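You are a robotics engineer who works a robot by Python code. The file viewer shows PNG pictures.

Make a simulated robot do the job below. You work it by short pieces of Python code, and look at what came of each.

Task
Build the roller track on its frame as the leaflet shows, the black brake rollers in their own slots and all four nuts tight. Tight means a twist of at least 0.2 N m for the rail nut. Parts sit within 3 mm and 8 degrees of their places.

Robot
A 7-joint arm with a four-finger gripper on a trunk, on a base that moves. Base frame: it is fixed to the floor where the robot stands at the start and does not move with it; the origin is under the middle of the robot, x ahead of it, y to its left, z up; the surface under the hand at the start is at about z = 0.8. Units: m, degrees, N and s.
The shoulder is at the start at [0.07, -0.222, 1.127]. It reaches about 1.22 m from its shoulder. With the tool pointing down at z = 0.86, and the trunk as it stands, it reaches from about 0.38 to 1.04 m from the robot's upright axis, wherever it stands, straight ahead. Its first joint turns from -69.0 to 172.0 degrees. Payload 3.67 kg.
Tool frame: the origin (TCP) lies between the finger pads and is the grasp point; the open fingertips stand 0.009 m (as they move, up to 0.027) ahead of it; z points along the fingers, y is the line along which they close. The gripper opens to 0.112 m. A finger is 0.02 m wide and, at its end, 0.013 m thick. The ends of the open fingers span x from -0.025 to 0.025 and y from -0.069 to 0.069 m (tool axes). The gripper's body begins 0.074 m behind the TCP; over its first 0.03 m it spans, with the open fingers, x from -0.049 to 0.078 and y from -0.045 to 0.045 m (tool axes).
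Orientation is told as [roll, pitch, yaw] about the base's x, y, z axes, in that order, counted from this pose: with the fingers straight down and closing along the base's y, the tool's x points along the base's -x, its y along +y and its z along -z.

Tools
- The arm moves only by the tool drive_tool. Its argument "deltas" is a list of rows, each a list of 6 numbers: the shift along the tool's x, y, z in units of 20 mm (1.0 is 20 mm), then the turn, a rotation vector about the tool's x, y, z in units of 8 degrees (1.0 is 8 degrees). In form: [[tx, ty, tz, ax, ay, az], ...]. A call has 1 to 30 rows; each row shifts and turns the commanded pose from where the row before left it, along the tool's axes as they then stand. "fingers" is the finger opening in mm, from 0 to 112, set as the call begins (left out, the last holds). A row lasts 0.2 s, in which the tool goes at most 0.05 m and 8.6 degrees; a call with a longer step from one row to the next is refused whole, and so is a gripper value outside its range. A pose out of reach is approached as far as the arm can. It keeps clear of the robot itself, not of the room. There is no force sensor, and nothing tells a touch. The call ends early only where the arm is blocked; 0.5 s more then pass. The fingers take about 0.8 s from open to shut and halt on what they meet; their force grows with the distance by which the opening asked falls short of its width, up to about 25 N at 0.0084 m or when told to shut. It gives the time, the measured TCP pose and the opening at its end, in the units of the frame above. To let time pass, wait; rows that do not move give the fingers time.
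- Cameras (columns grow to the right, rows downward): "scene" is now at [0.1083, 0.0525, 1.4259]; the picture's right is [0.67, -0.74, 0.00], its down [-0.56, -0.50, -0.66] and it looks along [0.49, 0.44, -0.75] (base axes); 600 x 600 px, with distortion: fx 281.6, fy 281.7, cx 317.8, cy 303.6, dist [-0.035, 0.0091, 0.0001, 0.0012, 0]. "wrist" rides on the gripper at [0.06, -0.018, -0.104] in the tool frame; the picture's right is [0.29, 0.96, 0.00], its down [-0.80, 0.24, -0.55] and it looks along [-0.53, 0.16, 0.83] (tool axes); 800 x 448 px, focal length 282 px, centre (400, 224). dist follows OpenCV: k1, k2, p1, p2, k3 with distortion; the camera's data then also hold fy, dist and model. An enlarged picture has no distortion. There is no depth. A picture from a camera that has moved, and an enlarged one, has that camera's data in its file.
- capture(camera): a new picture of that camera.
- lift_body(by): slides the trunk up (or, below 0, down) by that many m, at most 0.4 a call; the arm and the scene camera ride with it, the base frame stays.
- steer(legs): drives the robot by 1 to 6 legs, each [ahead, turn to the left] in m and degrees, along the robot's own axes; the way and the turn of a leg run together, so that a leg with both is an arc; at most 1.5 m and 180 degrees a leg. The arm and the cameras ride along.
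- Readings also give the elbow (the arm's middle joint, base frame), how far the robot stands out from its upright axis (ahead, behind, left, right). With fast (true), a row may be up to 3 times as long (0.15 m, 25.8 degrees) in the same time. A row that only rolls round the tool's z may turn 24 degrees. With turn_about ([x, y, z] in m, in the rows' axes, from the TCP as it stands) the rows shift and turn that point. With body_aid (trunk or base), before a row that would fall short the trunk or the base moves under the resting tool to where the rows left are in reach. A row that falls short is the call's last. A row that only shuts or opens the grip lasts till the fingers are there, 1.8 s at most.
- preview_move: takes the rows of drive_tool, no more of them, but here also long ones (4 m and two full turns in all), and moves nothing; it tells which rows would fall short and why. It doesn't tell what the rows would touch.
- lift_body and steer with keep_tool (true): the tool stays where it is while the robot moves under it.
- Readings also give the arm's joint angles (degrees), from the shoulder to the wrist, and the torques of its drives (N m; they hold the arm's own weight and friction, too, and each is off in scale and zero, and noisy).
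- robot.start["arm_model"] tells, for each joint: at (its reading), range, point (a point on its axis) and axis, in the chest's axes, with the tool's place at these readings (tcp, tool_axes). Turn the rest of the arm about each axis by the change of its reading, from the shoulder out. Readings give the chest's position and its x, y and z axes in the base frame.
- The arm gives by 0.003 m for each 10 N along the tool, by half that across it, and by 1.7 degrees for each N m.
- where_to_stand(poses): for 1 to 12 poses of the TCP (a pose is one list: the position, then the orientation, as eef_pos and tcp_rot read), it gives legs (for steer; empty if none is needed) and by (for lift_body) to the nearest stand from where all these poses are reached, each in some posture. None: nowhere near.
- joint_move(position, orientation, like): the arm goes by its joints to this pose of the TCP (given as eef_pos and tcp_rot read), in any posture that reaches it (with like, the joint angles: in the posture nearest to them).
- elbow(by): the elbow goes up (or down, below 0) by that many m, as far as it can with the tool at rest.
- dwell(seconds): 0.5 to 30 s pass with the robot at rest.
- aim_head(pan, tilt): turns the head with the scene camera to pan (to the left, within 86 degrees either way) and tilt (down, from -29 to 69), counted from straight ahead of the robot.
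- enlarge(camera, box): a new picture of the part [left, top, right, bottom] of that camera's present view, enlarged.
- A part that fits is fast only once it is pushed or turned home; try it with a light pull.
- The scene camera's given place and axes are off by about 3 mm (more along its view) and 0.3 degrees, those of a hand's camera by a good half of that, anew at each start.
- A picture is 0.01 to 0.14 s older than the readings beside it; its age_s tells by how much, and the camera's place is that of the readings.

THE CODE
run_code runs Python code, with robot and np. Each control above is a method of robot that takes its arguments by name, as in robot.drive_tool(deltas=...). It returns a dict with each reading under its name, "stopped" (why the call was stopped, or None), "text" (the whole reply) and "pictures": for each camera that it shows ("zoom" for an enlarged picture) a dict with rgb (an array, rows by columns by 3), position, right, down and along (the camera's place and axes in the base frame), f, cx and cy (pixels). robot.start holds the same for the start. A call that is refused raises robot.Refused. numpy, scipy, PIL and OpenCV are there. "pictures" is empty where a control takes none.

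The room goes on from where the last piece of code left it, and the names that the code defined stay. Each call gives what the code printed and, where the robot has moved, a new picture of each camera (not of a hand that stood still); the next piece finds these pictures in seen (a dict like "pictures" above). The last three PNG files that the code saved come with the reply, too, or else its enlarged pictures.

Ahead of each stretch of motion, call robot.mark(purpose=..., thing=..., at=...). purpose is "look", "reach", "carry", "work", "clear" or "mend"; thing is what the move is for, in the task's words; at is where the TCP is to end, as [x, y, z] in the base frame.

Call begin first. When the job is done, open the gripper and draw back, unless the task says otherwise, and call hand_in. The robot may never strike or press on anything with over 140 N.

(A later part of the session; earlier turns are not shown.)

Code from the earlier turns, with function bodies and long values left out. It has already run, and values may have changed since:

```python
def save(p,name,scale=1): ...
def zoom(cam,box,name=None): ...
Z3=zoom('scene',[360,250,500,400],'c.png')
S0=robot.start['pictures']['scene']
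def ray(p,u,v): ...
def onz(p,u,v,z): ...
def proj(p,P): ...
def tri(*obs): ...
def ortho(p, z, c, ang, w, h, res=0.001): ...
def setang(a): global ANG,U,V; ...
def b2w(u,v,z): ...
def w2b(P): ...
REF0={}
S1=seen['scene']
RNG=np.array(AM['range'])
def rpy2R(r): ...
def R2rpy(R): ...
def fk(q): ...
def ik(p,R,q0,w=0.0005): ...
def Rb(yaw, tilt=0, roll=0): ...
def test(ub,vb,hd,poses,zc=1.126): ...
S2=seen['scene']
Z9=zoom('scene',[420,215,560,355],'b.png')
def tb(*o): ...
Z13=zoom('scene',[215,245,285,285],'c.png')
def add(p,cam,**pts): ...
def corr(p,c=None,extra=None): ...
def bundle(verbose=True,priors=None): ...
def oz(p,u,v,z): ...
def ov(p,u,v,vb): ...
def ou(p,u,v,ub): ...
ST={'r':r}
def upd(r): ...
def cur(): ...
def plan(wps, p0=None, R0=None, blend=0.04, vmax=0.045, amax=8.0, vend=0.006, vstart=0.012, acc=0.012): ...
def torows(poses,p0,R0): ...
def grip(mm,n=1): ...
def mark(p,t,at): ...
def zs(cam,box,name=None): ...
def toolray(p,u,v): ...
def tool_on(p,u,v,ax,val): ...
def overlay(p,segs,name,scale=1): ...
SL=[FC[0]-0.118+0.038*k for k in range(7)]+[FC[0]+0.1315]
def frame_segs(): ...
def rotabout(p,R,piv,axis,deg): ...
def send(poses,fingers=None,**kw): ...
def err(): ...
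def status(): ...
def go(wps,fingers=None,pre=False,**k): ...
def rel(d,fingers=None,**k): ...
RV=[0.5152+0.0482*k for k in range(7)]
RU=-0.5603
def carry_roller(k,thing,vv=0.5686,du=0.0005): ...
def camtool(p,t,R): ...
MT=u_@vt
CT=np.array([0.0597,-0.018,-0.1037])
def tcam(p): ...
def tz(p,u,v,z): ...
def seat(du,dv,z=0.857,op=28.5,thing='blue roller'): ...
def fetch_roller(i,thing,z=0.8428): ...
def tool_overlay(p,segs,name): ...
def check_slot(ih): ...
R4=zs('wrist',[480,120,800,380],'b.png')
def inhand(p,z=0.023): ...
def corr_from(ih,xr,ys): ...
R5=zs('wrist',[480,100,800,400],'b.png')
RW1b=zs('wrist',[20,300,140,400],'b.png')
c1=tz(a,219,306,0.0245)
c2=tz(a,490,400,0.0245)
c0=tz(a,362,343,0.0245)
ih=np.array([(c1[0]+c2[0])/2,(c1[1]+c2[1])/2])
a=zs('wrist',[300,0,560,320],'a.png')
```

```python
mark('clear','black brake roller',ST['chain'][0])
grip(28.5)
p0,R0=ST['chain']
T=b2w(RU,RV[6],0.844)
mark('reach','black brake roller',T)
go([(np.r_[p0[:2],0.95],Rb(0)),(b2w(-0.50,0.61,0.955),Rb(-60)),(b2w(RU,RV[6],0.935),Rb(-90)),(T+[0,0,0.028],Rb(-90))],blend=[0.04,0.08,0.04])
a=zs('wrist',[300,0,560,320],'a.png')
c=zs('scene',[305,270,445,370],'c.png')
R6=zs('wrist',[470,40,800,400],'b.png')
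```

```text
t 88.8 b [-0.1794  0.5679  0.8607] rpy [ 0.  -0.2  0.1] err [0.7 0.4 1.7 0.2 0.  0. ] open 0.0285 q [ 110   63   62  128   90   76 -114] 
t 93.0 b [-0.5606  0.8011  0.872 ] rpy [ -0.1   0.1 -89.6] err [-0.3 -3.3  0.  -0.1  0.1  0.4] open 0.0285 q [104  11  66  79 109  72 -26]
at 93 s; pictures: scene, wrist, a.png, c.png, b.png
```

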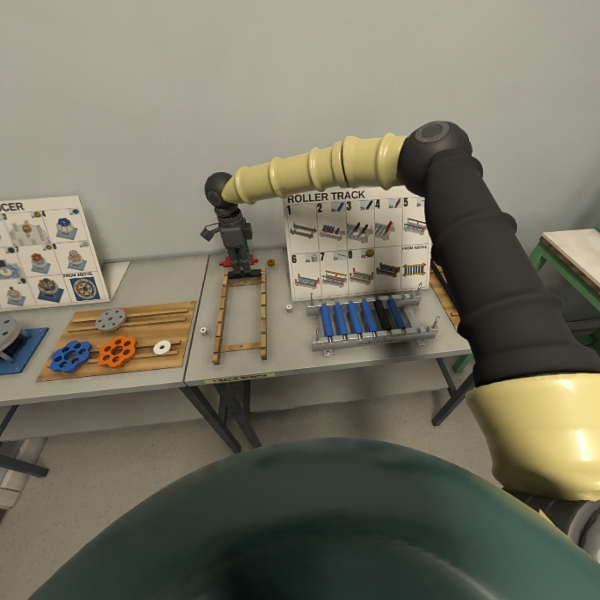

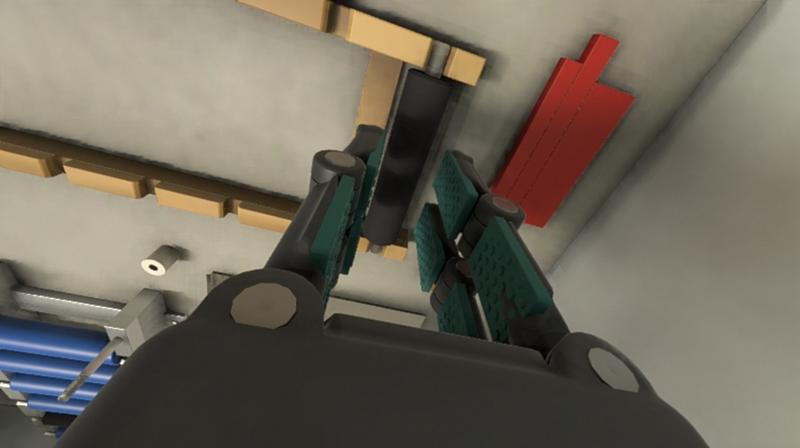

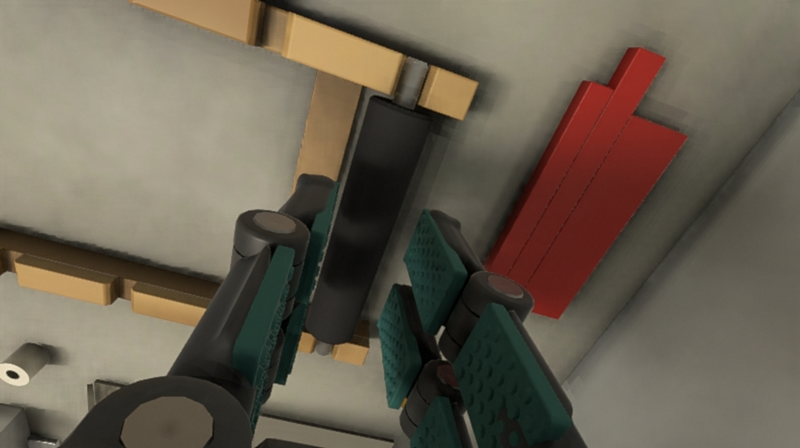

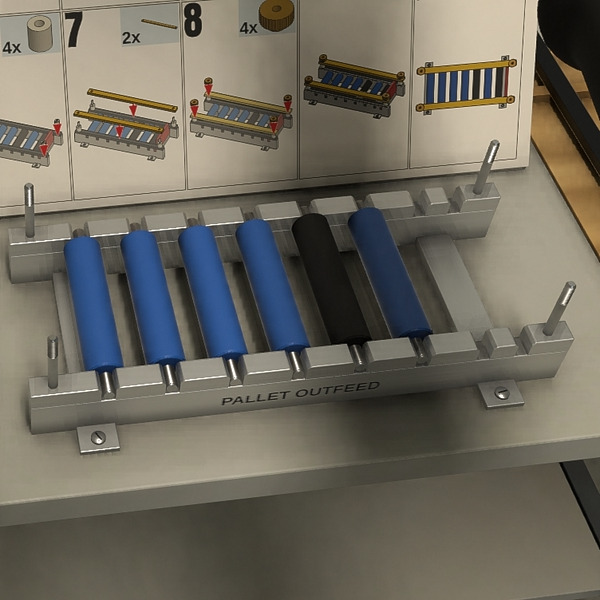

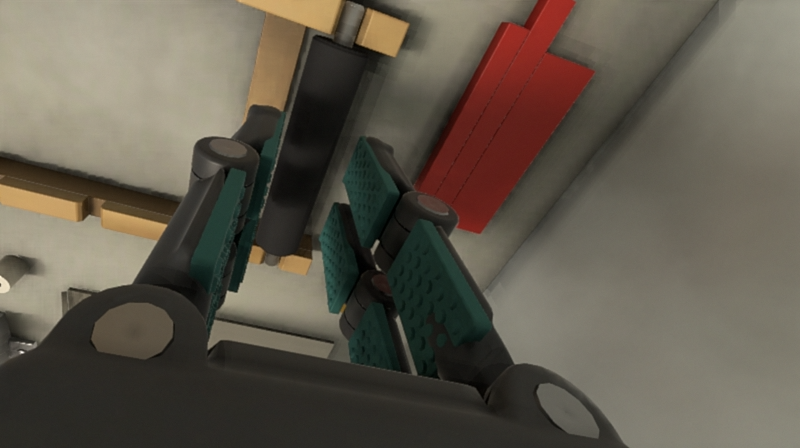

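```python
R6a=a
print('roller in tool',tz(a,369,98,0.052),tz(a,431,118,0.052))
for n,o in dict(UL=[(Z13,98,240),(a,686,135),(R5,731,52)],UR=[(Z13,326,223),(a,558,318),(R5,538,249),(R4,596,282)],tabLfar=[(Z13,44,287),(a,665,58)],tabLnear=[(Z13,42,303),(a,640,47)],BL=[(Z13,76,317),(a,590,82)],tabRfar=[(Z13,371,260),(R5,459,267),(R4,507,300)],tabRnear=[(Z13,373,276),(R5,438,262),(R4,484,294)],BR=[(Z13,336,296),(R5,440,237),(R4,487,267)]).items():
    X,e=tri(*[(corr(p),u,v) for p,u,v in o]); print(n,w2b(X),e,[oz(p,u,v,0.808)[:2] for p,u,v in o])
print('wall foot',oz(a,790,100,0.8),oz(a,600,345,0.8),oz(R5,790,72,0.8),oz(R5,500,338,0.8),oz(Z13,10,209,0.8),oz(Z13,590,165,0.8))
W6=zs('wrist',[500,230,660,380],'a.png')
```

```text
roller in tool [ 0.0487 -0.0115  0.052 ] [0.0491 0.0117 0.052 ]
UL [-0.6324  0.914   0.8082] [0.46, 0.58, 0.69] [array([-0.6326,  0.9151]), array([-0.633 ,  0.9142]), array([-0.6319,  0.9136])]
UR [-0.5413  0.9172  0.8056] [0.25, 0.29, 0.12, 0.24] [array([-0.5407,  0.9145]), array([-0.5425,  0.915 ]), array([-0.5426,  0.9144]), array([-0.5429,  0.9133])]
tabLfar [-0.6518  0.8893  0.8067] [0.05, 0.05] [array([-0.6512,  0.8877]), array([-0.6516,  0.8885])]
tabLnear [-0.6514  0.8781  0.8077] [0.35, 0.35] [array([-0.651 ,  0.8778]), array([-0.6517,  0.8778])]
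BL [-0.6371  0.8677  0.8078] [0.28, 0.28] [array([-0.6368,  0.8675]), array([-0.6374,  0.8675])]
tabRfar [-0.5223  0.8901  0.8063] [0.2, 0.45, 0.5] [array([-0.522 ,  0.8882]), array([-0.5231,  0.8881]), array([-0.5241,  0.8874])]
tabRnear [-0.5215  0.8803  0.8053] [0.64, 0.58, 0.71] [array([-0.5211,  0.878 ]), array([-0.5229,  0.8773]), array([-0.5243,  0.8761])]
BR [-0.5356  0.8699  0.8064] [0.36, 0.9, 0.58] [array([-0.5355,  0.8675]), array([-0.5359,  0.8695]), array([-0.5369,  0.8669])]
wall foot [-0.656  0.95   0.8  ] [-0.5297  0.9541  0.8   ] [-0.6333  0.9501  0.8   ] [-0.4782  0.9508  0.8   ] [-0.6738  0.9509  0.8   ] [-0.4317  0.9503  0.8   ]
at 93 s; pictures: a.png
```

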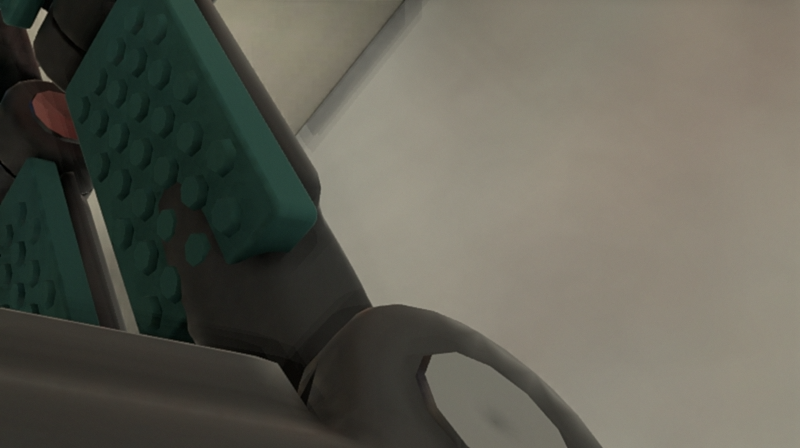

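```python
T=b2w(RU,RV[6]+0.0002,0.8435)
go([(T,Rb(-90))]); grip(19)
a=zs('wrist',[385,15,505,105],'a.png')
c=zs('scene',[420,215,600,395],'c.png')
```

```text
t 94.0 b [-0.5614  0.8037  0.8421] rpy [ -0.1   0.1 -89.6] err [-1.1 -0.9 -1.4 -0.1  0.1  0.4] open 0.0285 q [102  10  65  78 107  70 -26] 
t 94.6 b [-0.5614  0.8035  0.8436] rpy [ -0.2   0.1 -89.7] err [-1.1 -1.1  0.1 -0.2  0.1  0.3] open 0.0239 q [102  11  65  78 108  71 -26]
at 95 s; pictures: scene, wrist, a.png, c.png
```

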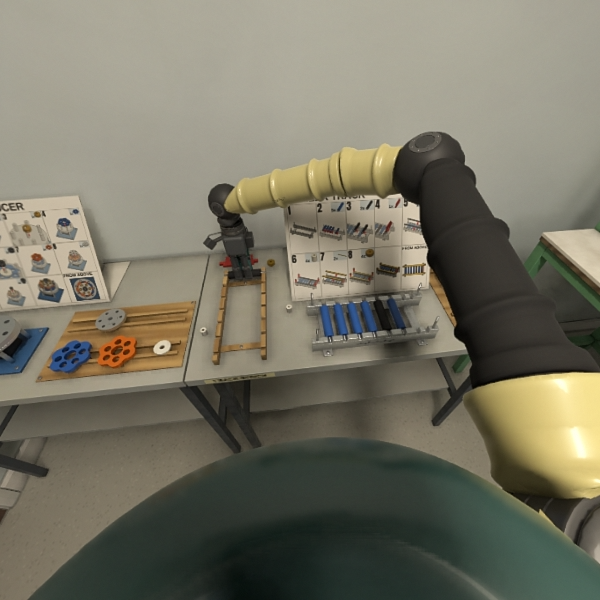

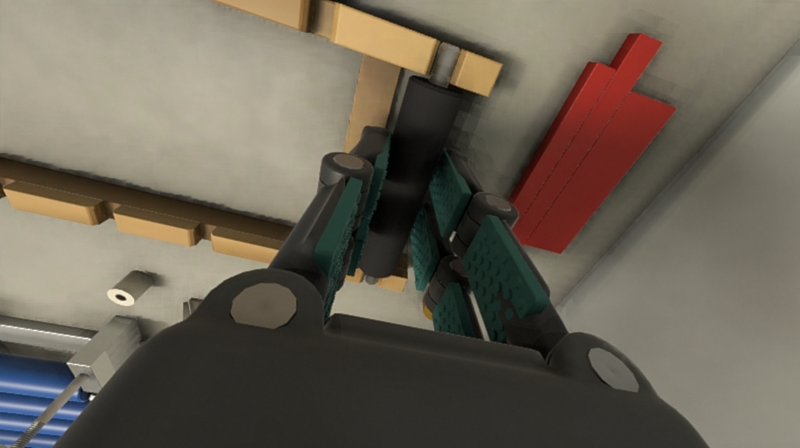

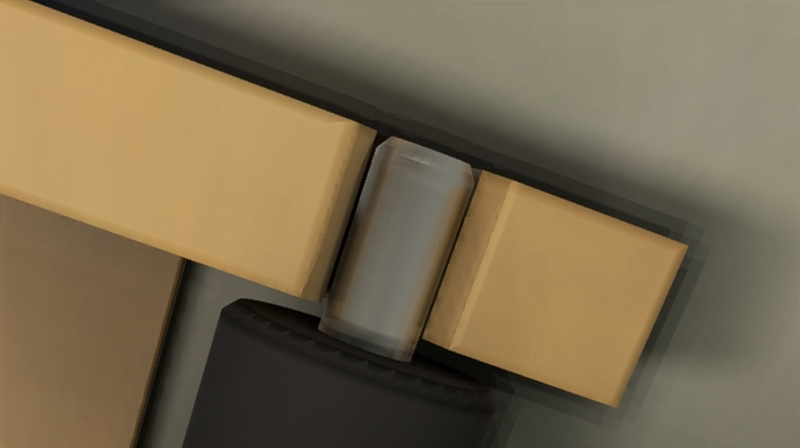

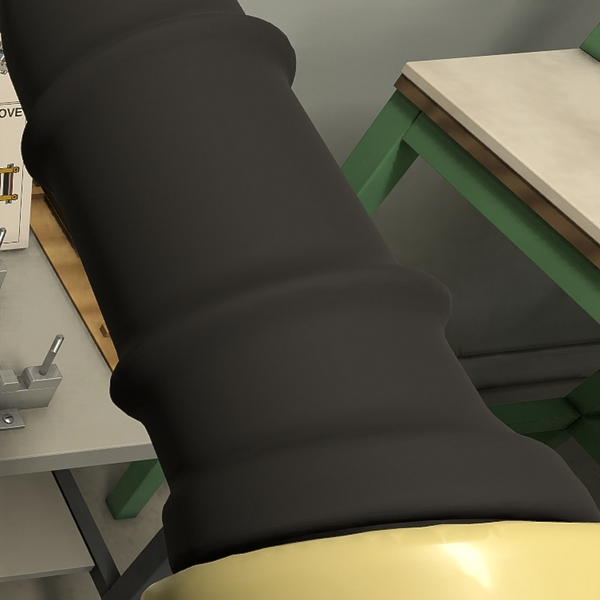

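```python
c1=tz(a,221,307,0.0235); c2=tz(a,495,401,0.0235); ih=np.array([(c1[0]+c2[0])/2,(c1[1]+c2[1])/2]); print(ih)
p0,R0=ST['chain']; u=SL[6]+0.0001+(ih[1]-0.0003); vv=0.5688+(ih[0]-0.050)
mark('carry','black brake roller',b2w(u,vv,0.857))
go([(p0+[0,0,0.09],Rb(-90)),(b2w(-0.52,0.60,0.955),Rb(-65)),(b2w(u,vv,0.955),Rb(0)),(b2w(u,vv,0.877),Rb(0))],blend=[0.04,0.08,0.04])
a=check_slot(ih)
RW2=zs('wrist',[0,0,300,400],'b.png'); RS2=zs('scene',[425,225,545,345],'c.png')
```

```text
[0.0487 0.0005]
t 99.4 b [-0.104   0.5681  0.8778] rpy [-0.3  0.2  0.2] err [-0.1  0.6  0.8 -0.2 -0.3  0.2] open 0.0239 q [ 114   71   59  127   91   79 -123]
at 99 s; pictures: scene, wrist, a.png, b.png, c.png
```

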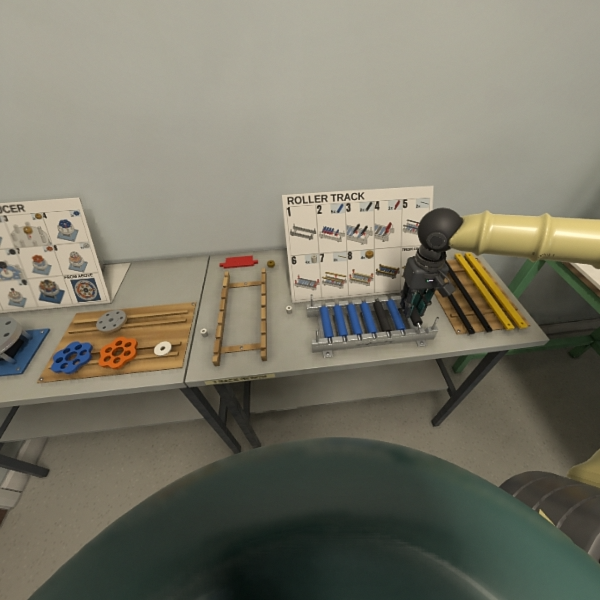

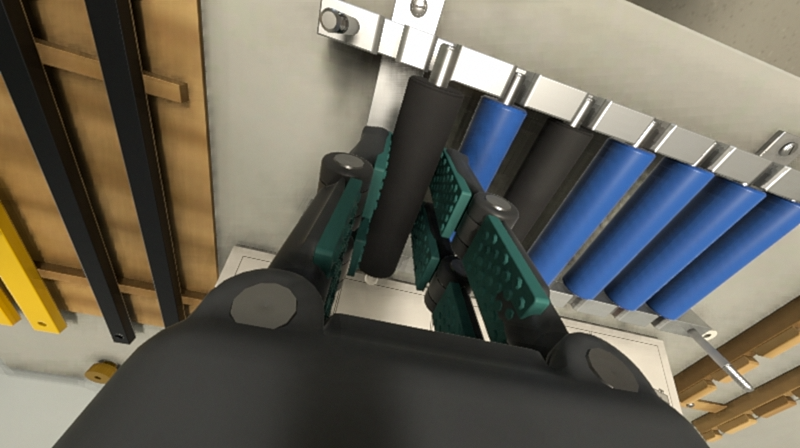

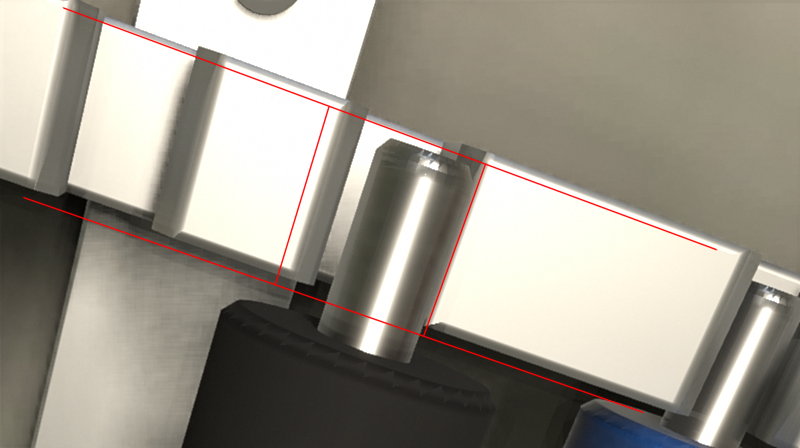

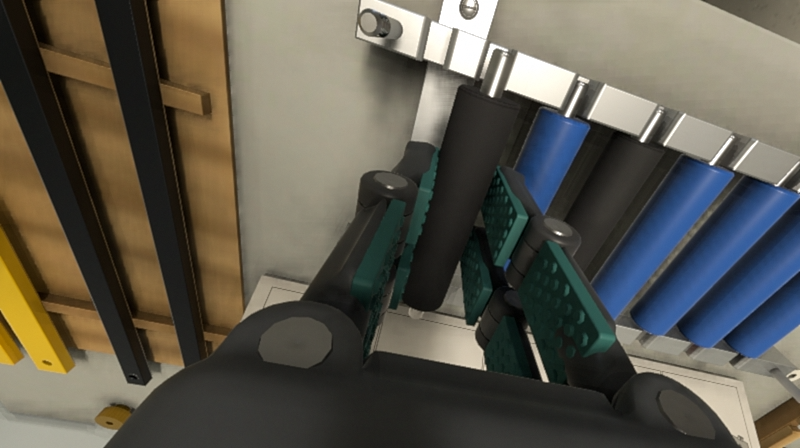

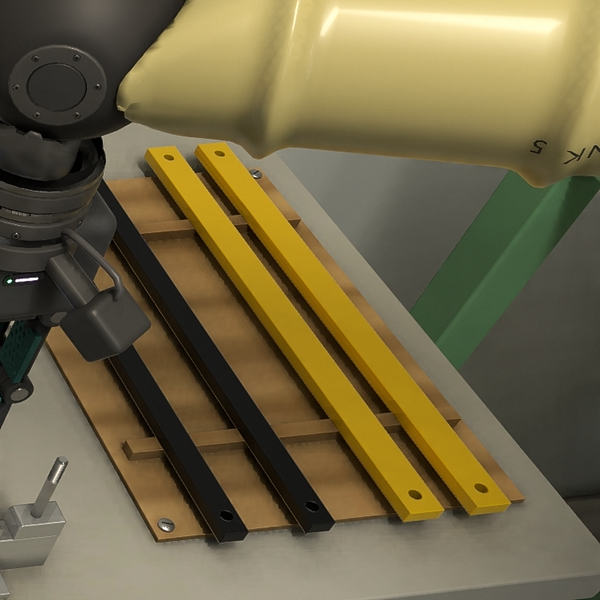

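```python
RW2b=zs('wrist',[0,270,150,400],'b.png')
seat(-0.0002,-0.0007,z=0.857)
a=zs('wrist',[300,0,560,320],'a.png')
Z3['cam']='s'
for n,o in dict(b1n=[(Z3,158,439),(RS2,226,515)],b2n=[(Z3,241,464),(RS2,312,507)],y1n=[(Z3,346,495),(RS2,415,494)],y2n=[(Z3,416,517),(RS2,482,488)],y1f=[(Z3,374,153),(RS2,168,157)],y2f=[(Z3,426,166),(RS2,219,153)],b2f=[(Z3,289,134),(RW1b,324,123)],nut=[(Z3,355,71),(RW1b,262,317)]).items():
    X,e=tri(*[(corr(p),u,v) for p,u,v in o]); print(n,w2b(X),e)
save(REF0['bn'],'c.png')
```

```text
t 100.6 b [-0.1047  0.5667  0.86  ] rpy [-0.2  0.2  0.2] err [-0.6 -0.   3.  -0.2 -0.2  0.2] open 0.0239 q [ 113   70   58  127   90   78 -123] 
b1n [0.0511 0.5082 0.8214] [0.46, 0.46]
b2n [0.1011 0.508  0.8211] [0.13, 0.13]
y1n [0.162  0.5085 0.8217] [0.49, 0.49]
y2n [0.2011 0.5076 0.822 ] [0.42, 0.42]
y1f [0.1635 0.8097 0.8209] [0.07, 0.07]
y2f [0.201  0.8091 0.8209] [0.28, 0.28]
b2f [0.1006 0.8103 0.8207] [0.89, 0.89]
nut [0.145  0.9083 0.8169] [0.81, 0.81]
at 101 s; pictures: scene, wrist, b.png, a.png, c.png
```

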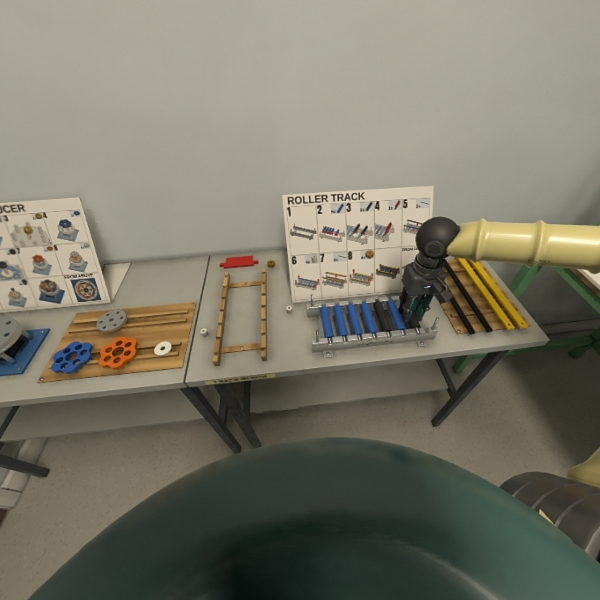

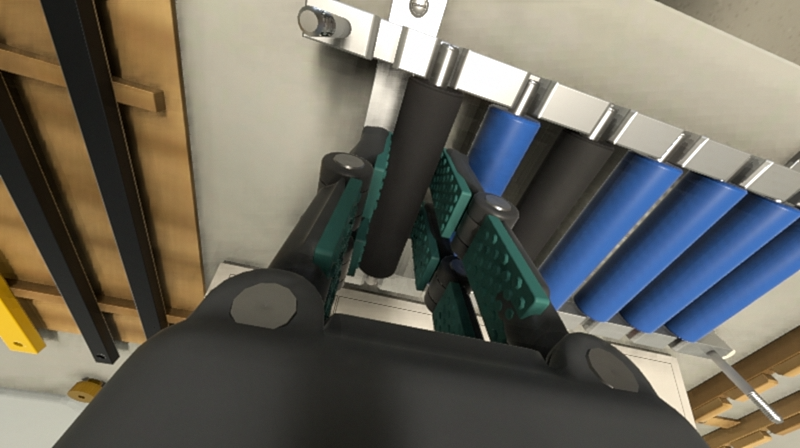

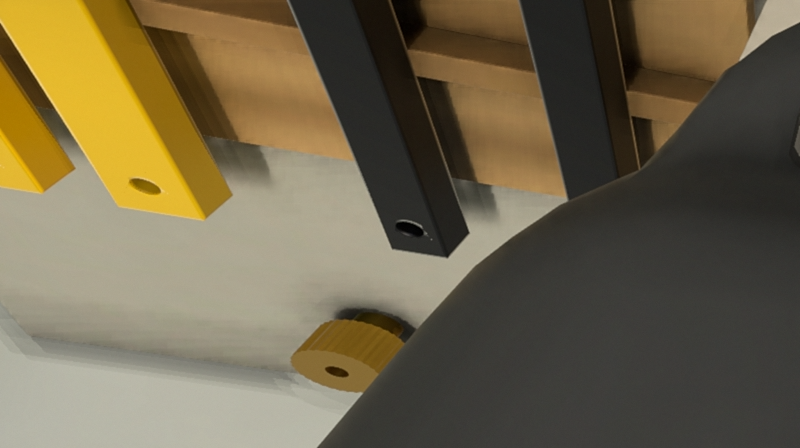

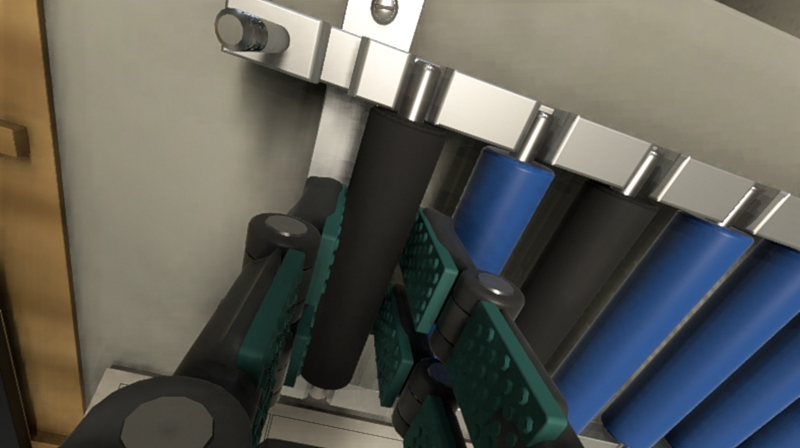

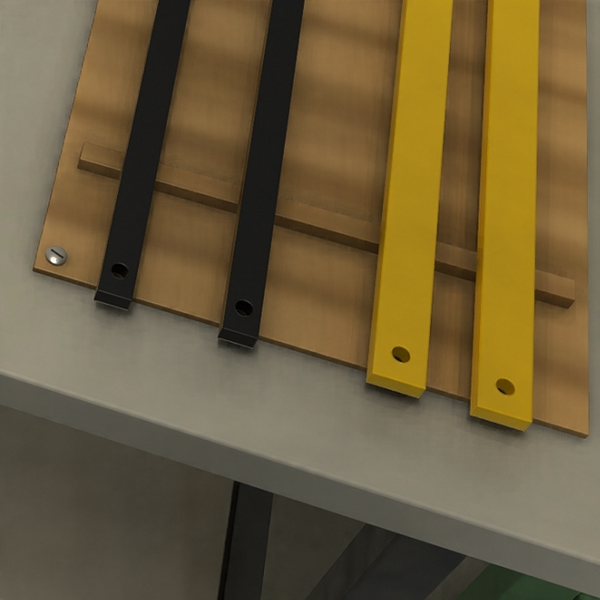

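```python
def wcam(p,R):
    q=dict(f=282.1,cx=400.,cy=224.,position=p+R@CT,cam='w'); q['right'],q['down'],q['along']=(R@MT).T; return q
for pose in [((-0.60,0.865,0.99),-90,-25),((-0.59,0.87,0.97),-90,-35),((-0.59,0.875,0.95),-85,-35)]:
    q=wcam(b2w(*pose[0]),Rb(pose[1],pose[2])); print(pose,w2b(q['position']))
    print(proj(q,[b2w(u,v,0.81) for u,v in [(-0.25,0.885),(-0.25,0.94),(-0.1,0.885),(-0.1,0.94),(0.0,0.885),(0,0.94)]]).round(0).tolist())
def chest():
    r=ST['r']; return np.array(r['chest position']),np.array(r['chest axes']).T
def ikb(p,R,q0=None):
    c,Rc=chest(); q0=np.array(ST['r']['joint angles']) if q0 is None else q0
    q,e=ik(Rc.T@(p-c),Rc.T@R,q0); P=fk(q)[2]; return q,e,w2b(Rc@P[3]+c),w2b(Rc@P[5]+c)
Rh=Rb(0,0,-76); print('tool axes in bench',[w2b(Rh[:,i]).round(2) for i in range(3)])
q=None
for ro,u,z in [(0,-0.2,0.97),(-30,-0.12,0.95),(-60,-0.07,0.92),(-76,-0.06,0.9),(-76,-0.06,0.85)]:
    q,e,el,wr=ikb(b2w(u,0.569,z),Rb(0,0,ro),q); print(ro,q.round(),round(e,4),el.round(2),wr.round(3))
```

```text
((-0.6, 0.865, 0.99), -90, -25) [-0.6979  0.847   1.0588]
[[372.0, 235.0], [401.0, 242.0], [360.0, 265.0], [384.0, 270.0], [355.0, 280.0], [376.0, 284.0]]
((-0.59, 0.87, 0.97), -90, -35) [-0.6984  0.852   1.0207]
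[[378.0, 205.0], [408.0, 213.0], [367.0, 232.0], [390.0, 237.0], [362.0, 244.0], [382.0, 249.0]]
((-0.59, 0.875, 0.95), -85, -35) [-0.6964  0.8476  1.0007]
[[356.0, 210.0], [386.0, 219.0], [343.0, 235.0], [368.0, 241.0], [338.0, 246.0], [359.0, 251.0]]
tool axes in bench [array([ 0., -1.,  0.]), array([-0.24,  0.  ,  0.97]), array([-0.97, -0.  , -0.24])]
0 [ 119.   60.   65.  128.  101.   82. -113.] 0.0 [0.22 0.35 1.25] [-0.2    0.569  1.192]
-30 [ 115.   81.   65.  124.  116.   67. -140.] 0.0 [0.3  0.2  1.16] [-0.009  0.569  1.142]
-60 [  23.   88.  147.  115.  144.   61. -172.] 0.0076 [0.32 0.14 1.1 ] [0.121 0.57  1.032]
-76 [  21.   84.  147.  109.  152.   68. -172.] 0.2136 [0.31 0.15 1.07] [0.143 0.591 0.981]
-76 [  18.   81.  147.  107.  148.   68. -172.] 0.2479 [0.31 0.15 1.04] [0.141 0.592 0.935]
at 101 s; pictures: none, as the robot has not moved
```

```python
q=None
seq=[((-0.5,0.61,0.97),-60,0,0),((-0.59,0.87,0.97),-90,-35,0),((-0.587,0.8,0.95),-180,0,0),((-0.587,0.891,0.83),-270,0,0),((-0.52,0.62,0.97),-220,0,0),((-0.2,0.569,0.97),-180,0,10),((-0.12,0.569,0.95),-180,0,35),((-0.07,0.569,0.92),-180,0,60),((-0.06,0.569,0.90),-180,0,76),((-0.06,0.569,0.85),-180,0,76)]
for p,y,t,ro in seq:
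    q,e,el,wr=ikb(b2w(*p),Rb(y,t,ro),q); print(p,y,ro,q.round(),round(e,4),el.round(2),wr.round(3))
print([w2b(Rb(-180,0,76)[:,i]).round(2) for i in range(3)])
rng=np.random.default_rng(0); out=[]
for i in range(60):
    q,e,el,wr=ikb(b2w(-0.06,0.569,0.85),Rb(0,0,-76),rng.uniform(RNG[:,0],RNG[:,1]))
    if e<0.003: out.append(np.r_[q,el[2]*100].round())
print(np.array(sorted(out,key=lambda x:x[7])).astype(int))
```

```text
(-0.5, 0.61, 0.97) -60 0 [117.  23.  67. 112. 110.  71. -37.] 0.0 [-0.05  0.52  1.33] [-0.5    0.61   1.191]
(-0.59, 0.87, 0.97) -90 0 [105. -13.  55.  44. 107. 104. -40.] 0.0001 [-0.37  0.55  1.24] [-0.717  0.87   1.151]
(-0.587, 0.8, 0.95) -180 0 [118.   3.  51.  77. 129.  66.  58.] 0.0001 [-0.22  0.54  1.35] [-0.587  0.8    1.171]
(-0.587, 0.891, 0.83) -270 0 [109.  -8.  34.  57. 145.  60. 132.] 0.0 [-0.32  0.56  1.27] [-0.587  0.891  1.051]
(-0.52, 0.62, 0.97) -220 0 [133.  10.  47. 109. 130.  53. 111.] 0.0 [-0.16  0.46  1.46] [-0.52   0.62   1.191]
(-0.2, 0.569, 0.97) -180 10 [143.  55.  35. 128. 114.  59.  56.] 0.0 [0.2  0.3  1.36] [-0.162  0.569  1.188]
(-0.12, 0.569, 0.95) -180 35 [141.  78.  35. 123. 124.  59.  32.] 0.0 [0.3  0.19 1.2 ] [0.007 0.569 1.131]
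(-0.07, 0.569, 0.92) -180 60 [135.  88.  33. 115. 148.  59.   4.] 0.0 [0.32 0.14 1.13] [0.122 0.569 1.031]
(-0.06, 0.569, 0.9) -180 76 [ 30.  88. 131. 109. 164.  63. -11.] 0.0017 [0.32 0.14 1.1 ] [0.155 0.569 0.954]
(-0.06, 0.569, 0.85) -180 76 [ 28.  85. 130. 107. 163.  62. -15.] 0.0 [0.31 0.15 1.07] [0.155 0.569 0.904]
[array([0., 1., 0.]), array([ 0.24, -0.  , -0.97]), array([-0.97,  0.  , -0.24])]
[[  13   83  147  107  -20  -63  -12  105]
 [  12   83  147  107  -20  -63  -12  105]
 [  13   83  147  107  -20  -63  -12  105]
 [  27   85  130  107  -17  -62  -15  107]
 [  25   85  133  107  -17  -62  -15  107]
 [  37   86  120  107  164   62  164  108]
 [  37   86  120  107  164   62  164  108]
 [  37   86  120  107  164   62  164  108]
 [  62   86   93  107  -14  -61  -18  109]
 [  54   86  102  107  -14  -61  -18  109]
 [  62   86   94  107  -14  -61  -18  109]
 [  51   86  105  107  -15  -61  -18  109]
 [  60   86   96  107  -14  -61  -18  109]
 [  82   86   73  107  -12  -61  -20  110]
 [  87   86   67  107  -11  -61  -21  111]
 [ -66   96 -142  107   -7  -60  -24  113]
 [ -66   96 -142  107   -7  -60  -24  113]
 [ 118   83   33  107   -6  -60  -25  114]
 [ -62   97 -147  107   -6  -60  -25  114]
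 [ 118   83   33  107   -6  -60  -25  114]
 [ 127   81   22  107   -3  -60  -28  116]
 [ 131   79   17  107    0  -60  -31  117]
 [ 130   79   18  107   -1  -60  -30  117]
 [ 135   76   10  107    4  -60  -35  119]
 [ 137   67    1  107 -164   62  134  125]
 [ 109    5  -43  107 -106  115   86  127]
 [ 111    6  -41  107 -107  113   86  128]
 [ 111    6  -42  107 -107  113   86  128]
 [ 112    8  -40  107 -109  110   87  129]
 [ 113    8  -39  107 -109  110   87  130]
 [ 135   54   -8  107   31  -67  -60  131]
 [ 135   54   -9  107 -148   68  120  132]
 [ 133   47  -13  107   39  -72  -66  134]
 [ 133   46  -13  107   40  -72  -67  134]
 [ 131   41  -16  107 -135   76  108  135]
 [ 122   23  -28  107   60  -93  -85  135]
 [ 132   42  -16  107 -136   75  109  135]
 [ 125   28  -24  107 -124   88   99  136]]
at 101 s; pictures: none, as the robot has not moved
```

```python
def prev(seq):
    p0,R0=ST['chain']; rows=torows([(b2w(*p),Rb(y,t,ro)) for p,y,t,ro in seq],p0,R0)
    r=robot.preview_move(deltas=rows); print(r['text'])
base=[((-0.104,0.568,0.95),0,0,0),((-0.5,0.61,0.97),-60,0,0),((-0.59,0.87,0.97),-90,-35,0),((-0.587,0.8,0.95),-180,0,0),((-0.587,0.891,0.88),-270,0,0),((-0.587,0.891,0.83),-270,0,0),((-0.52,0.62,0.97),-220,0,0),((-0.2,0.569,0.97),-180,0,10),((-0.12,0.569,0.95),-180,0,35),((-0.07,0.569,0.92),-180,0,60)]
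for ro in (74,77):
    prev(base+[((-0.06,0.569,0.90),-180,0,ro),((-0.06,0.569,0.845),-180,0,ro)])
def ikc(p,R,q0,dz):
    c,Rc=chest(); c=c+[0,0,dz]
    q,e=ik(Rc.T@(p-c),Rc.T@R,q0); P=fk(q)[2]; return q,e,w2b(Rc@P[3]+c)
for dz in (0,-0.1,-0.2):
    print(dz,[np.round(x,2) for x in ikc(b2w(-0.06,0.569,0.88),Rb(-180,0,76),np.array([100,80,60,110,150,60,-5.]),dz)])
```

```text
every row is in reach
would fall short: row 11 (row 11: joint 5 at its end (1 is at the shoulder); short by 0.005 m and 4.0 degrees; another posture of the arm reaches the last pose; with body_aid the robot looks for a place from which the rows are in reach)
0 [array([ 33.84,  86.83, 125.9 , 108.64, 164.  ,  62.21, -13.41]), np.float64(0.0), array([0.31, 0.14, 1.09])]
-0.1 [array([144.74,  91.08,  25.22, 112.01, 164.  ,  64.13,  -3.29]), np.float64(0.0), array([0.32, 0.12, 1.01])]
-0.2 [array([114.15,  91.49,  67.21, 112.98, 164.  ,  66.85,   7.8 ]), np.float64(0.0), array([0.32, 0.12, 0.92])]
at 101 s; pictures: scene, wrist
```

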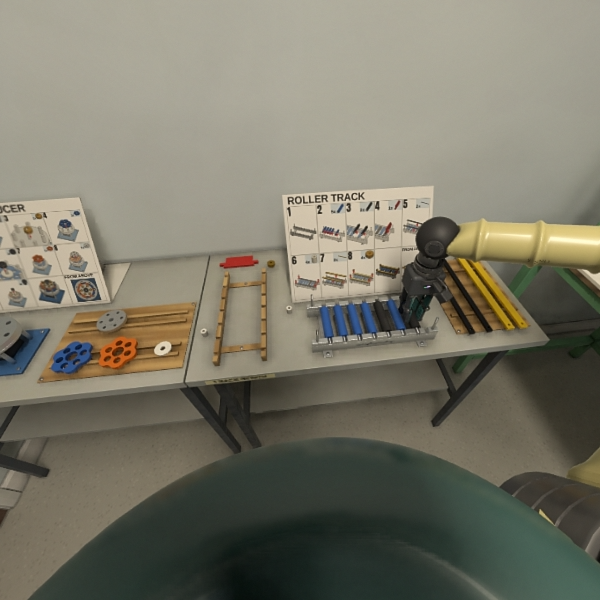

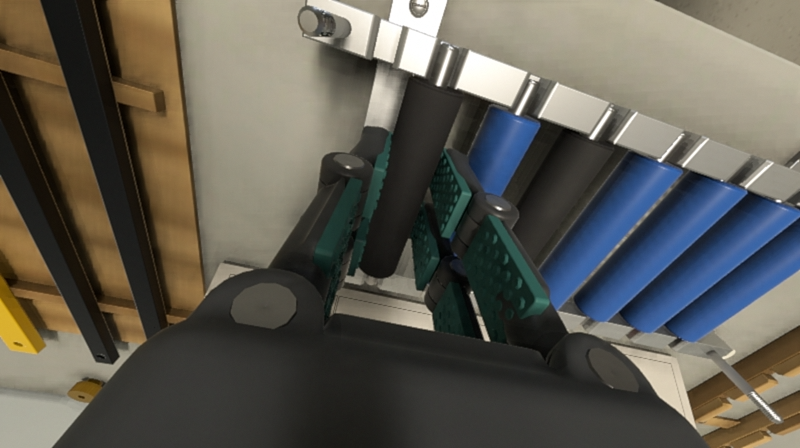

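```python
mark('clear','black brake roller',ST['chain'][0])
grip(28.5)
p0,R0=ST['chain']
T=b2w(-0.595,0.855,0.98)
mark('reach','red stop',T)
go([(np.r_[p0[:2],0.95],Rb(0)),(b2w(-0.52,0.61,0.97),Rb(-60)),(T,Rb(-95,-28))],blend=[0.04,0.10])
L1=zs('wrist',[320,200,460,320],'a.png')
c=zs('scene',[305,270,445,370],'c.png')
```

```text
t 101.2 b [-0.1032  0.5661  0.8582] rpy [-0.3  0.2 -0.1] err [ 0.9 -0.6  1.2 -0.2 -0.3 -0. ] open 0.0286 q [ 113   71   58  127   90   78 -123] 
t 105.8 b [-0.5961  0.8525  0.9807] rpy [  0.  -28.4 -95. ] err [-1.1 -2.5  0.7 -0.  -0.4  0. ] open 0.0286 q [108 -10  58  49 112 101 -33]
at 106 s; pictures: scene, wrist, a.png, c.png
```

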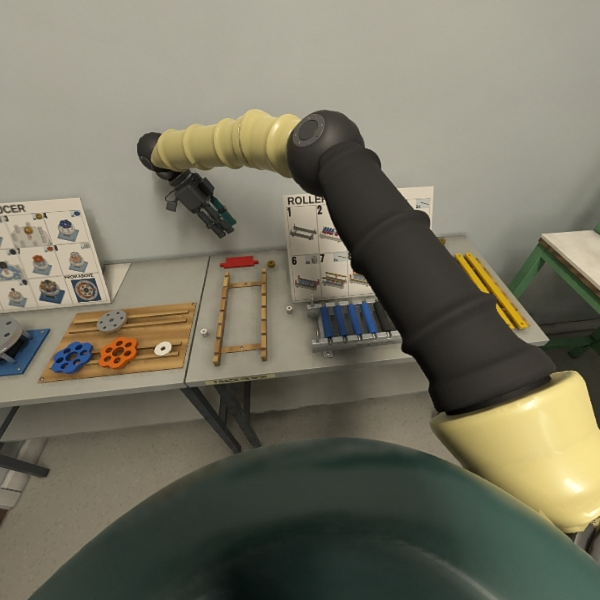

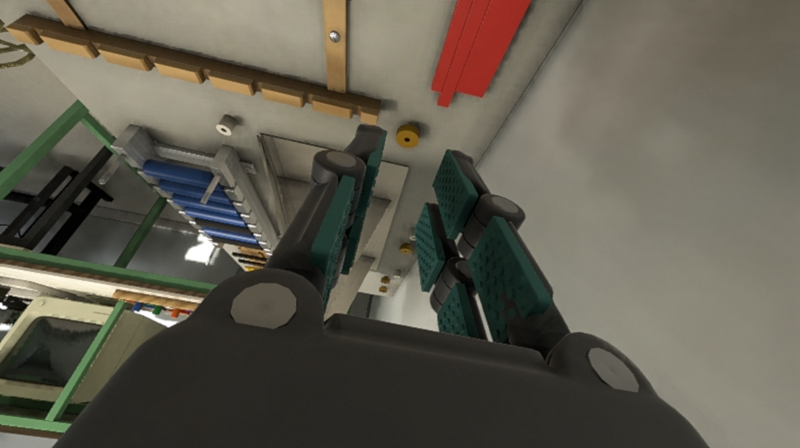

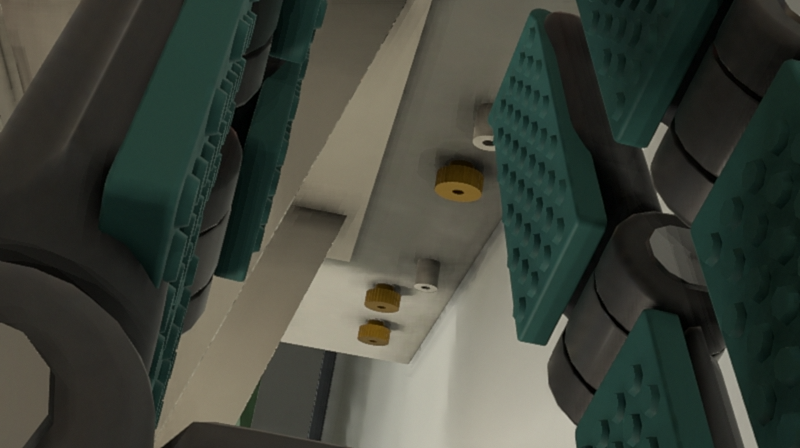

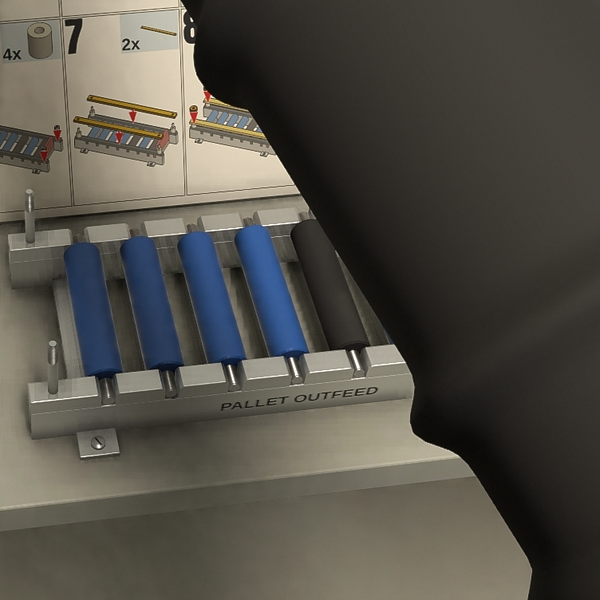

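```python
L2=zs('wrist',[365,220,445,300],'a.png'); L3=zs('wrist',[240,100,500,330],'b.png')
print('spA',oz(L1,487,143,0.818),'nut4',oz(L1,458,191,0.816),'spB',oz(L1,425,288,0.818),'nut1',oz(L1,381,306,0.816),'nut2',oz(L1,372,339,0.816))
print('table corner',oz(L1,410,363,0.8),oz(L1,500,222,0.8),'base corner',oz(L1,350,261,0.801),oz(L1,431,0,0.801),'strut',oz(L1,347,216,0.802),oz(L1,293,206,0.802))
```

```text
spA [-0.2494  0.9167  0.818 ] nut4 [-0.1819  0.9152  0.816 ] spB [-0.0168  0.9245  0.818 ] nut1 [0.0484 0.9021 0.816 ] nut2 [0.1404 0.9065 0.816 ]
table corner [0.2554 0.9529 0.8   ] [-0.1123  0.9528  0.8   ] base corner [0.0074 0.8722 0.801 ] [-0.335   0.8719  0.801 ] strut [-0.0784  0.8618  0.802 ] [-0.0774  0.8275  0.802 ]
at 106 s; pictures: a.png, b.png
```

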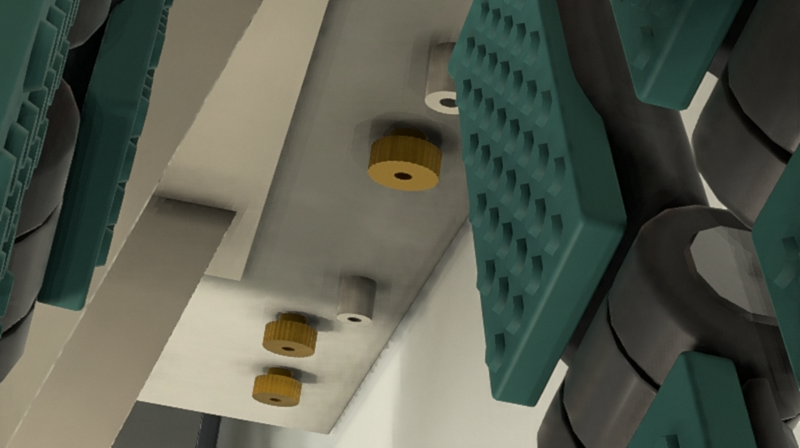

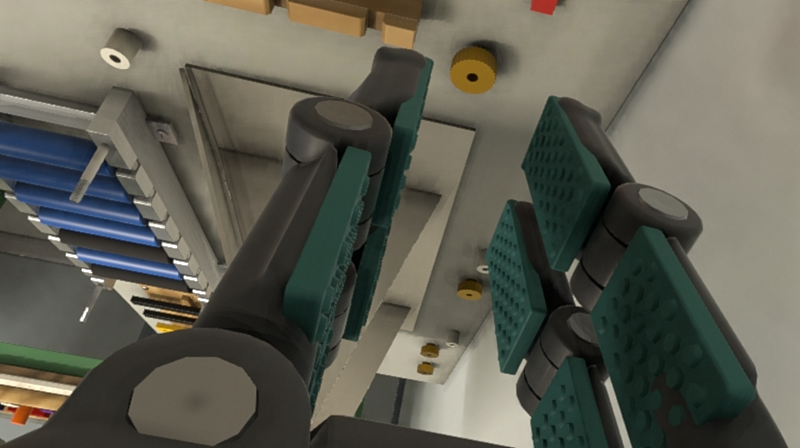

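```python
print('right strut back edge',ou(L1,347,216,-0.078),ou(L1,215,425,-0.078))
print('left strut base',oz(L3,441,195,0.802),oz(L3,410,191,0.802)); us=oz(L3,441,195,0.802)[0]
print('left strut back edge',ou(L3,441,195,us),ou(L3,312,428,us),ou(L1,166,425,us))
S0['cam']='s';S1['cam']='s';S2['cam']='s'
Z9['cam']='s'
A1=zs('scene',[120,110,260,250],'a.png')
A2=zs('scene',[480,300,600,420],'b.png')
A3=zs('scene',[150,370,330,450],'c.png')
```

```text
right strut back edge [-0.078   0.8618  0.8019] [-0.078   0.8116  0.9394]
left strut base [-0.3319  0.861   0.802 ] [-0.3281  0.8361  0.802 ]
left strut back edge [-0.3319  0.861   0.802 ] [-0.3319  0.8083  0.9924] [-0.3319  0.8094  0.9851]
at 106 s; pictures: a.png, b.png, c.png
```

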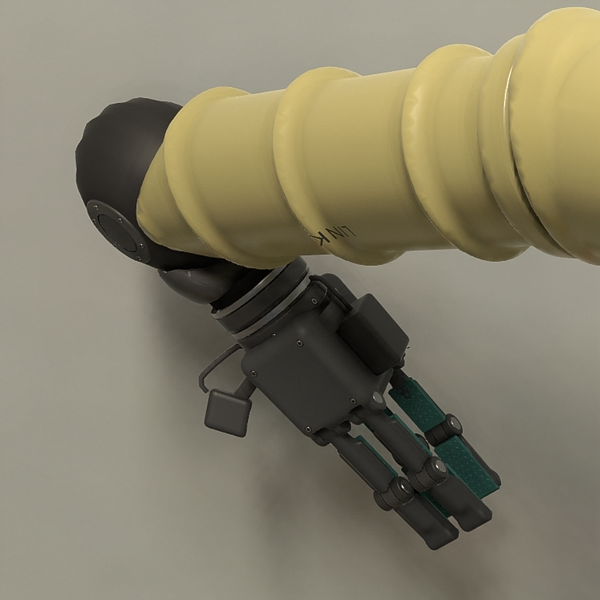

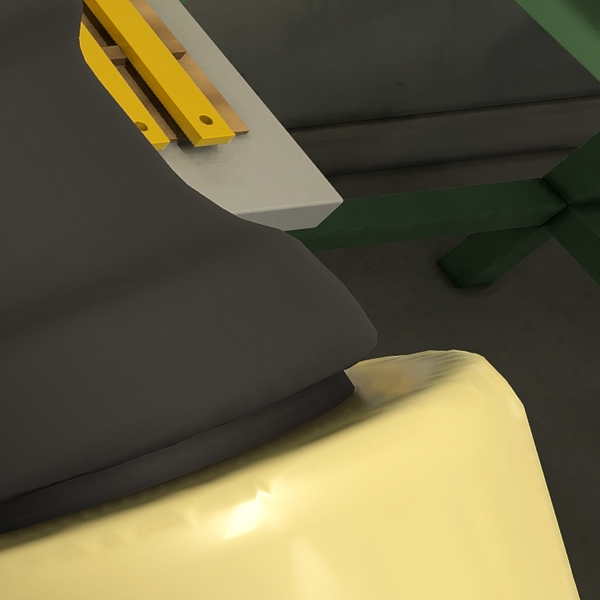

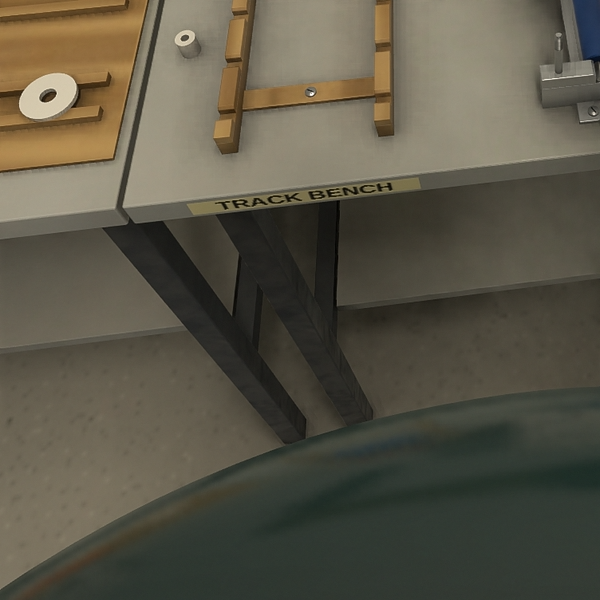

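```python
print('skirting foot',oz(A2,350,176,0.0),oz(A2,560,152,0.0))
for h in (0.08,0.1,0.12): print('skirting top',h,oz(A2,350,122,h),oz(A2,560,101,h))
# room corner: vertical line seen in S1 at (331,20)-(328,140); left wall u ~ -1.70
for (u,v) in [(332,10),(330,80),(328,140)]: print('corner',[ou(S1,u,v,x) for x in (-1.69,-1.72)])
print('door wall foot',oz(S1,262,271,0),oz(S1,140,309,0))
# wrist sphere
t,R=cur(); wc=t-R[:,2]*0.2215; print('wrist centre px',proj(corr(A1),wc), 'dist',np.linalg.norm(wc-A1['position']),'f',A1['f'])
def dist_ray(p,u,v,X):
    o,d=ray(corr(p),u,v); return np.linalg.norm(np.cross(X-o,d))
print('sphere',[round(dist_ray(A1,u,v,wc),4) for u,v in [(76,170),(100,113),(150,98),(90,215),(120,252)]])
c,Rc=chest(); P=fk(np.array(ST['r']['joint angles']))[2]; el=Rc@P[3]+c; j5=Rc@P[4]+c
ax=(wc-j5)/np.linalg.norm(wc-j5)
def dist_line(p,u,v,X,a):
    o,d=ray(corr(p),u,v); n=np.cross(d,a); s=np.dot(np.cross(o-X,d),np.cross(a,d))/np.dot(n,n)
    return round(abs((o-X)@n)/np.linalg.norm(n),4),round(float(s),3)
print('forearm',[dist_line(A1,u,v,wc,ax) for u,v in [(180,108),(225,87),(265,92),(330,67),(385,72),(450,45),(500,55),(160,250),(215,257),(270,269),(310,254),(370,265),(430,249),(490,261),(540,252)]])
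print('hand',[dist_line(A1,u,v,t,R[:,2]) for u,v in [(160,272),(195,303),(212,314),(243,348),(303,258),(312,275),(378,296),(410,340),(207,422),(241,362),(300,430)]])
```

```text
skirting foot [1.1637 0.936  0.    ] [1.4631 0.9368 0.    ]
skirting top 0.08 [1.132  0.9665 0.08  ] [1.4213 0.9639 0.08  ]
skirting top 0.1 [1.1091 0.9538 0.1   ] [1.394  0.9513 0.1   ]
skirting top 0.12 [1.0861 0.9411 0.12  ] [1.3668 0.9386 0.12  ]
corner [array([-1.69  ,  0.9584,  1.3905]), array([-1.72  ,  0.9745,  1.3899])]
corner [array([-1.69  ,  0.9575,  1.1277]), array([-1.72  ,  0.9735,  1.1222])]
corner [array([-1.69  ,  0.9543,  0.8342]), array([-1.72  ,  0.9702,  0.8234])]
door wall foot [-1.6861  0.41    0.    ] [-1.6893 -0.4615  0.    ]
wrist centre px [[170.0855 189.721 ]] dist 0.8389364066735064 f 1157.9
sphere [np.float64(0.0447), np.float64(0.0443), np.float64(0.0443), np.float64(0.0447), np.float64(0.0454)]
forearm [(np.float64(0.0369), -0.04), (np.float64(0.0426), -0.087), (np.float64(0.0379), -0.118), (np.float64(0.0434), -0.174), (np.float64(0.0381), -0.211), (np.float64(0.0439), -0.258), (np.float64(0.0376), -0.286), (np.float64(0.0301), 0.028), (np.float64(0.035), -0.027), (np.float64(0.0421), -0.078), (np.float64(0.0355), -0.116), (np.float64(0.0417), -0.165), (np.float64(0.0356), -0.212), (np.float64(0.0417), -0.254), (np.float64(0.0387), -0.288)]
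hand [(np.float64(0.0366), -0.196), (np.float64(0.0346), -0.174), (np.float64(0.0319), -0.164), (np.float64(0.0327), -0.141), (np.float64(0.0313), -0.156), (np.float64(0.0286), -0.146), (np.float64(0.0511), -0.115), (np.float64(0.0485), -0.084), (np.float64(0.0803), -0.124), (np.float64(0.0396), -0.136), (np.float64(0.0431), -0.086)]
at 106 s; pictures: none, as the robot has not moved
```

```python
T=b2w(-0.587,0.891,0.86)
mark('reach','red stop',b2w(-0.587,0.891,0.828))
go([(b2w(-0.59,0.835,0.94),Rb(-180)),(b2w(-0.587,0.888,0.89),Rb(-262)),(T,Rb(-270))],fingers=58,blend=[0.05,0.02])
a=zs('wrist',[280,0,620,330],'a.png'); b=zs('scene',[205,225,275,295],'b.png')
```

```text
t 111.4 b [-0.5907  0.8913  0.8608] rpy [ 0.2  0.1 90. ] err [-3.7  0.3  0.8 -0.2 -0.1  0. ] open 0.0586 q [108  -4  44  58 135  65 136]
at 111 s; pictures: scene, wrist, a.png, b.png
```

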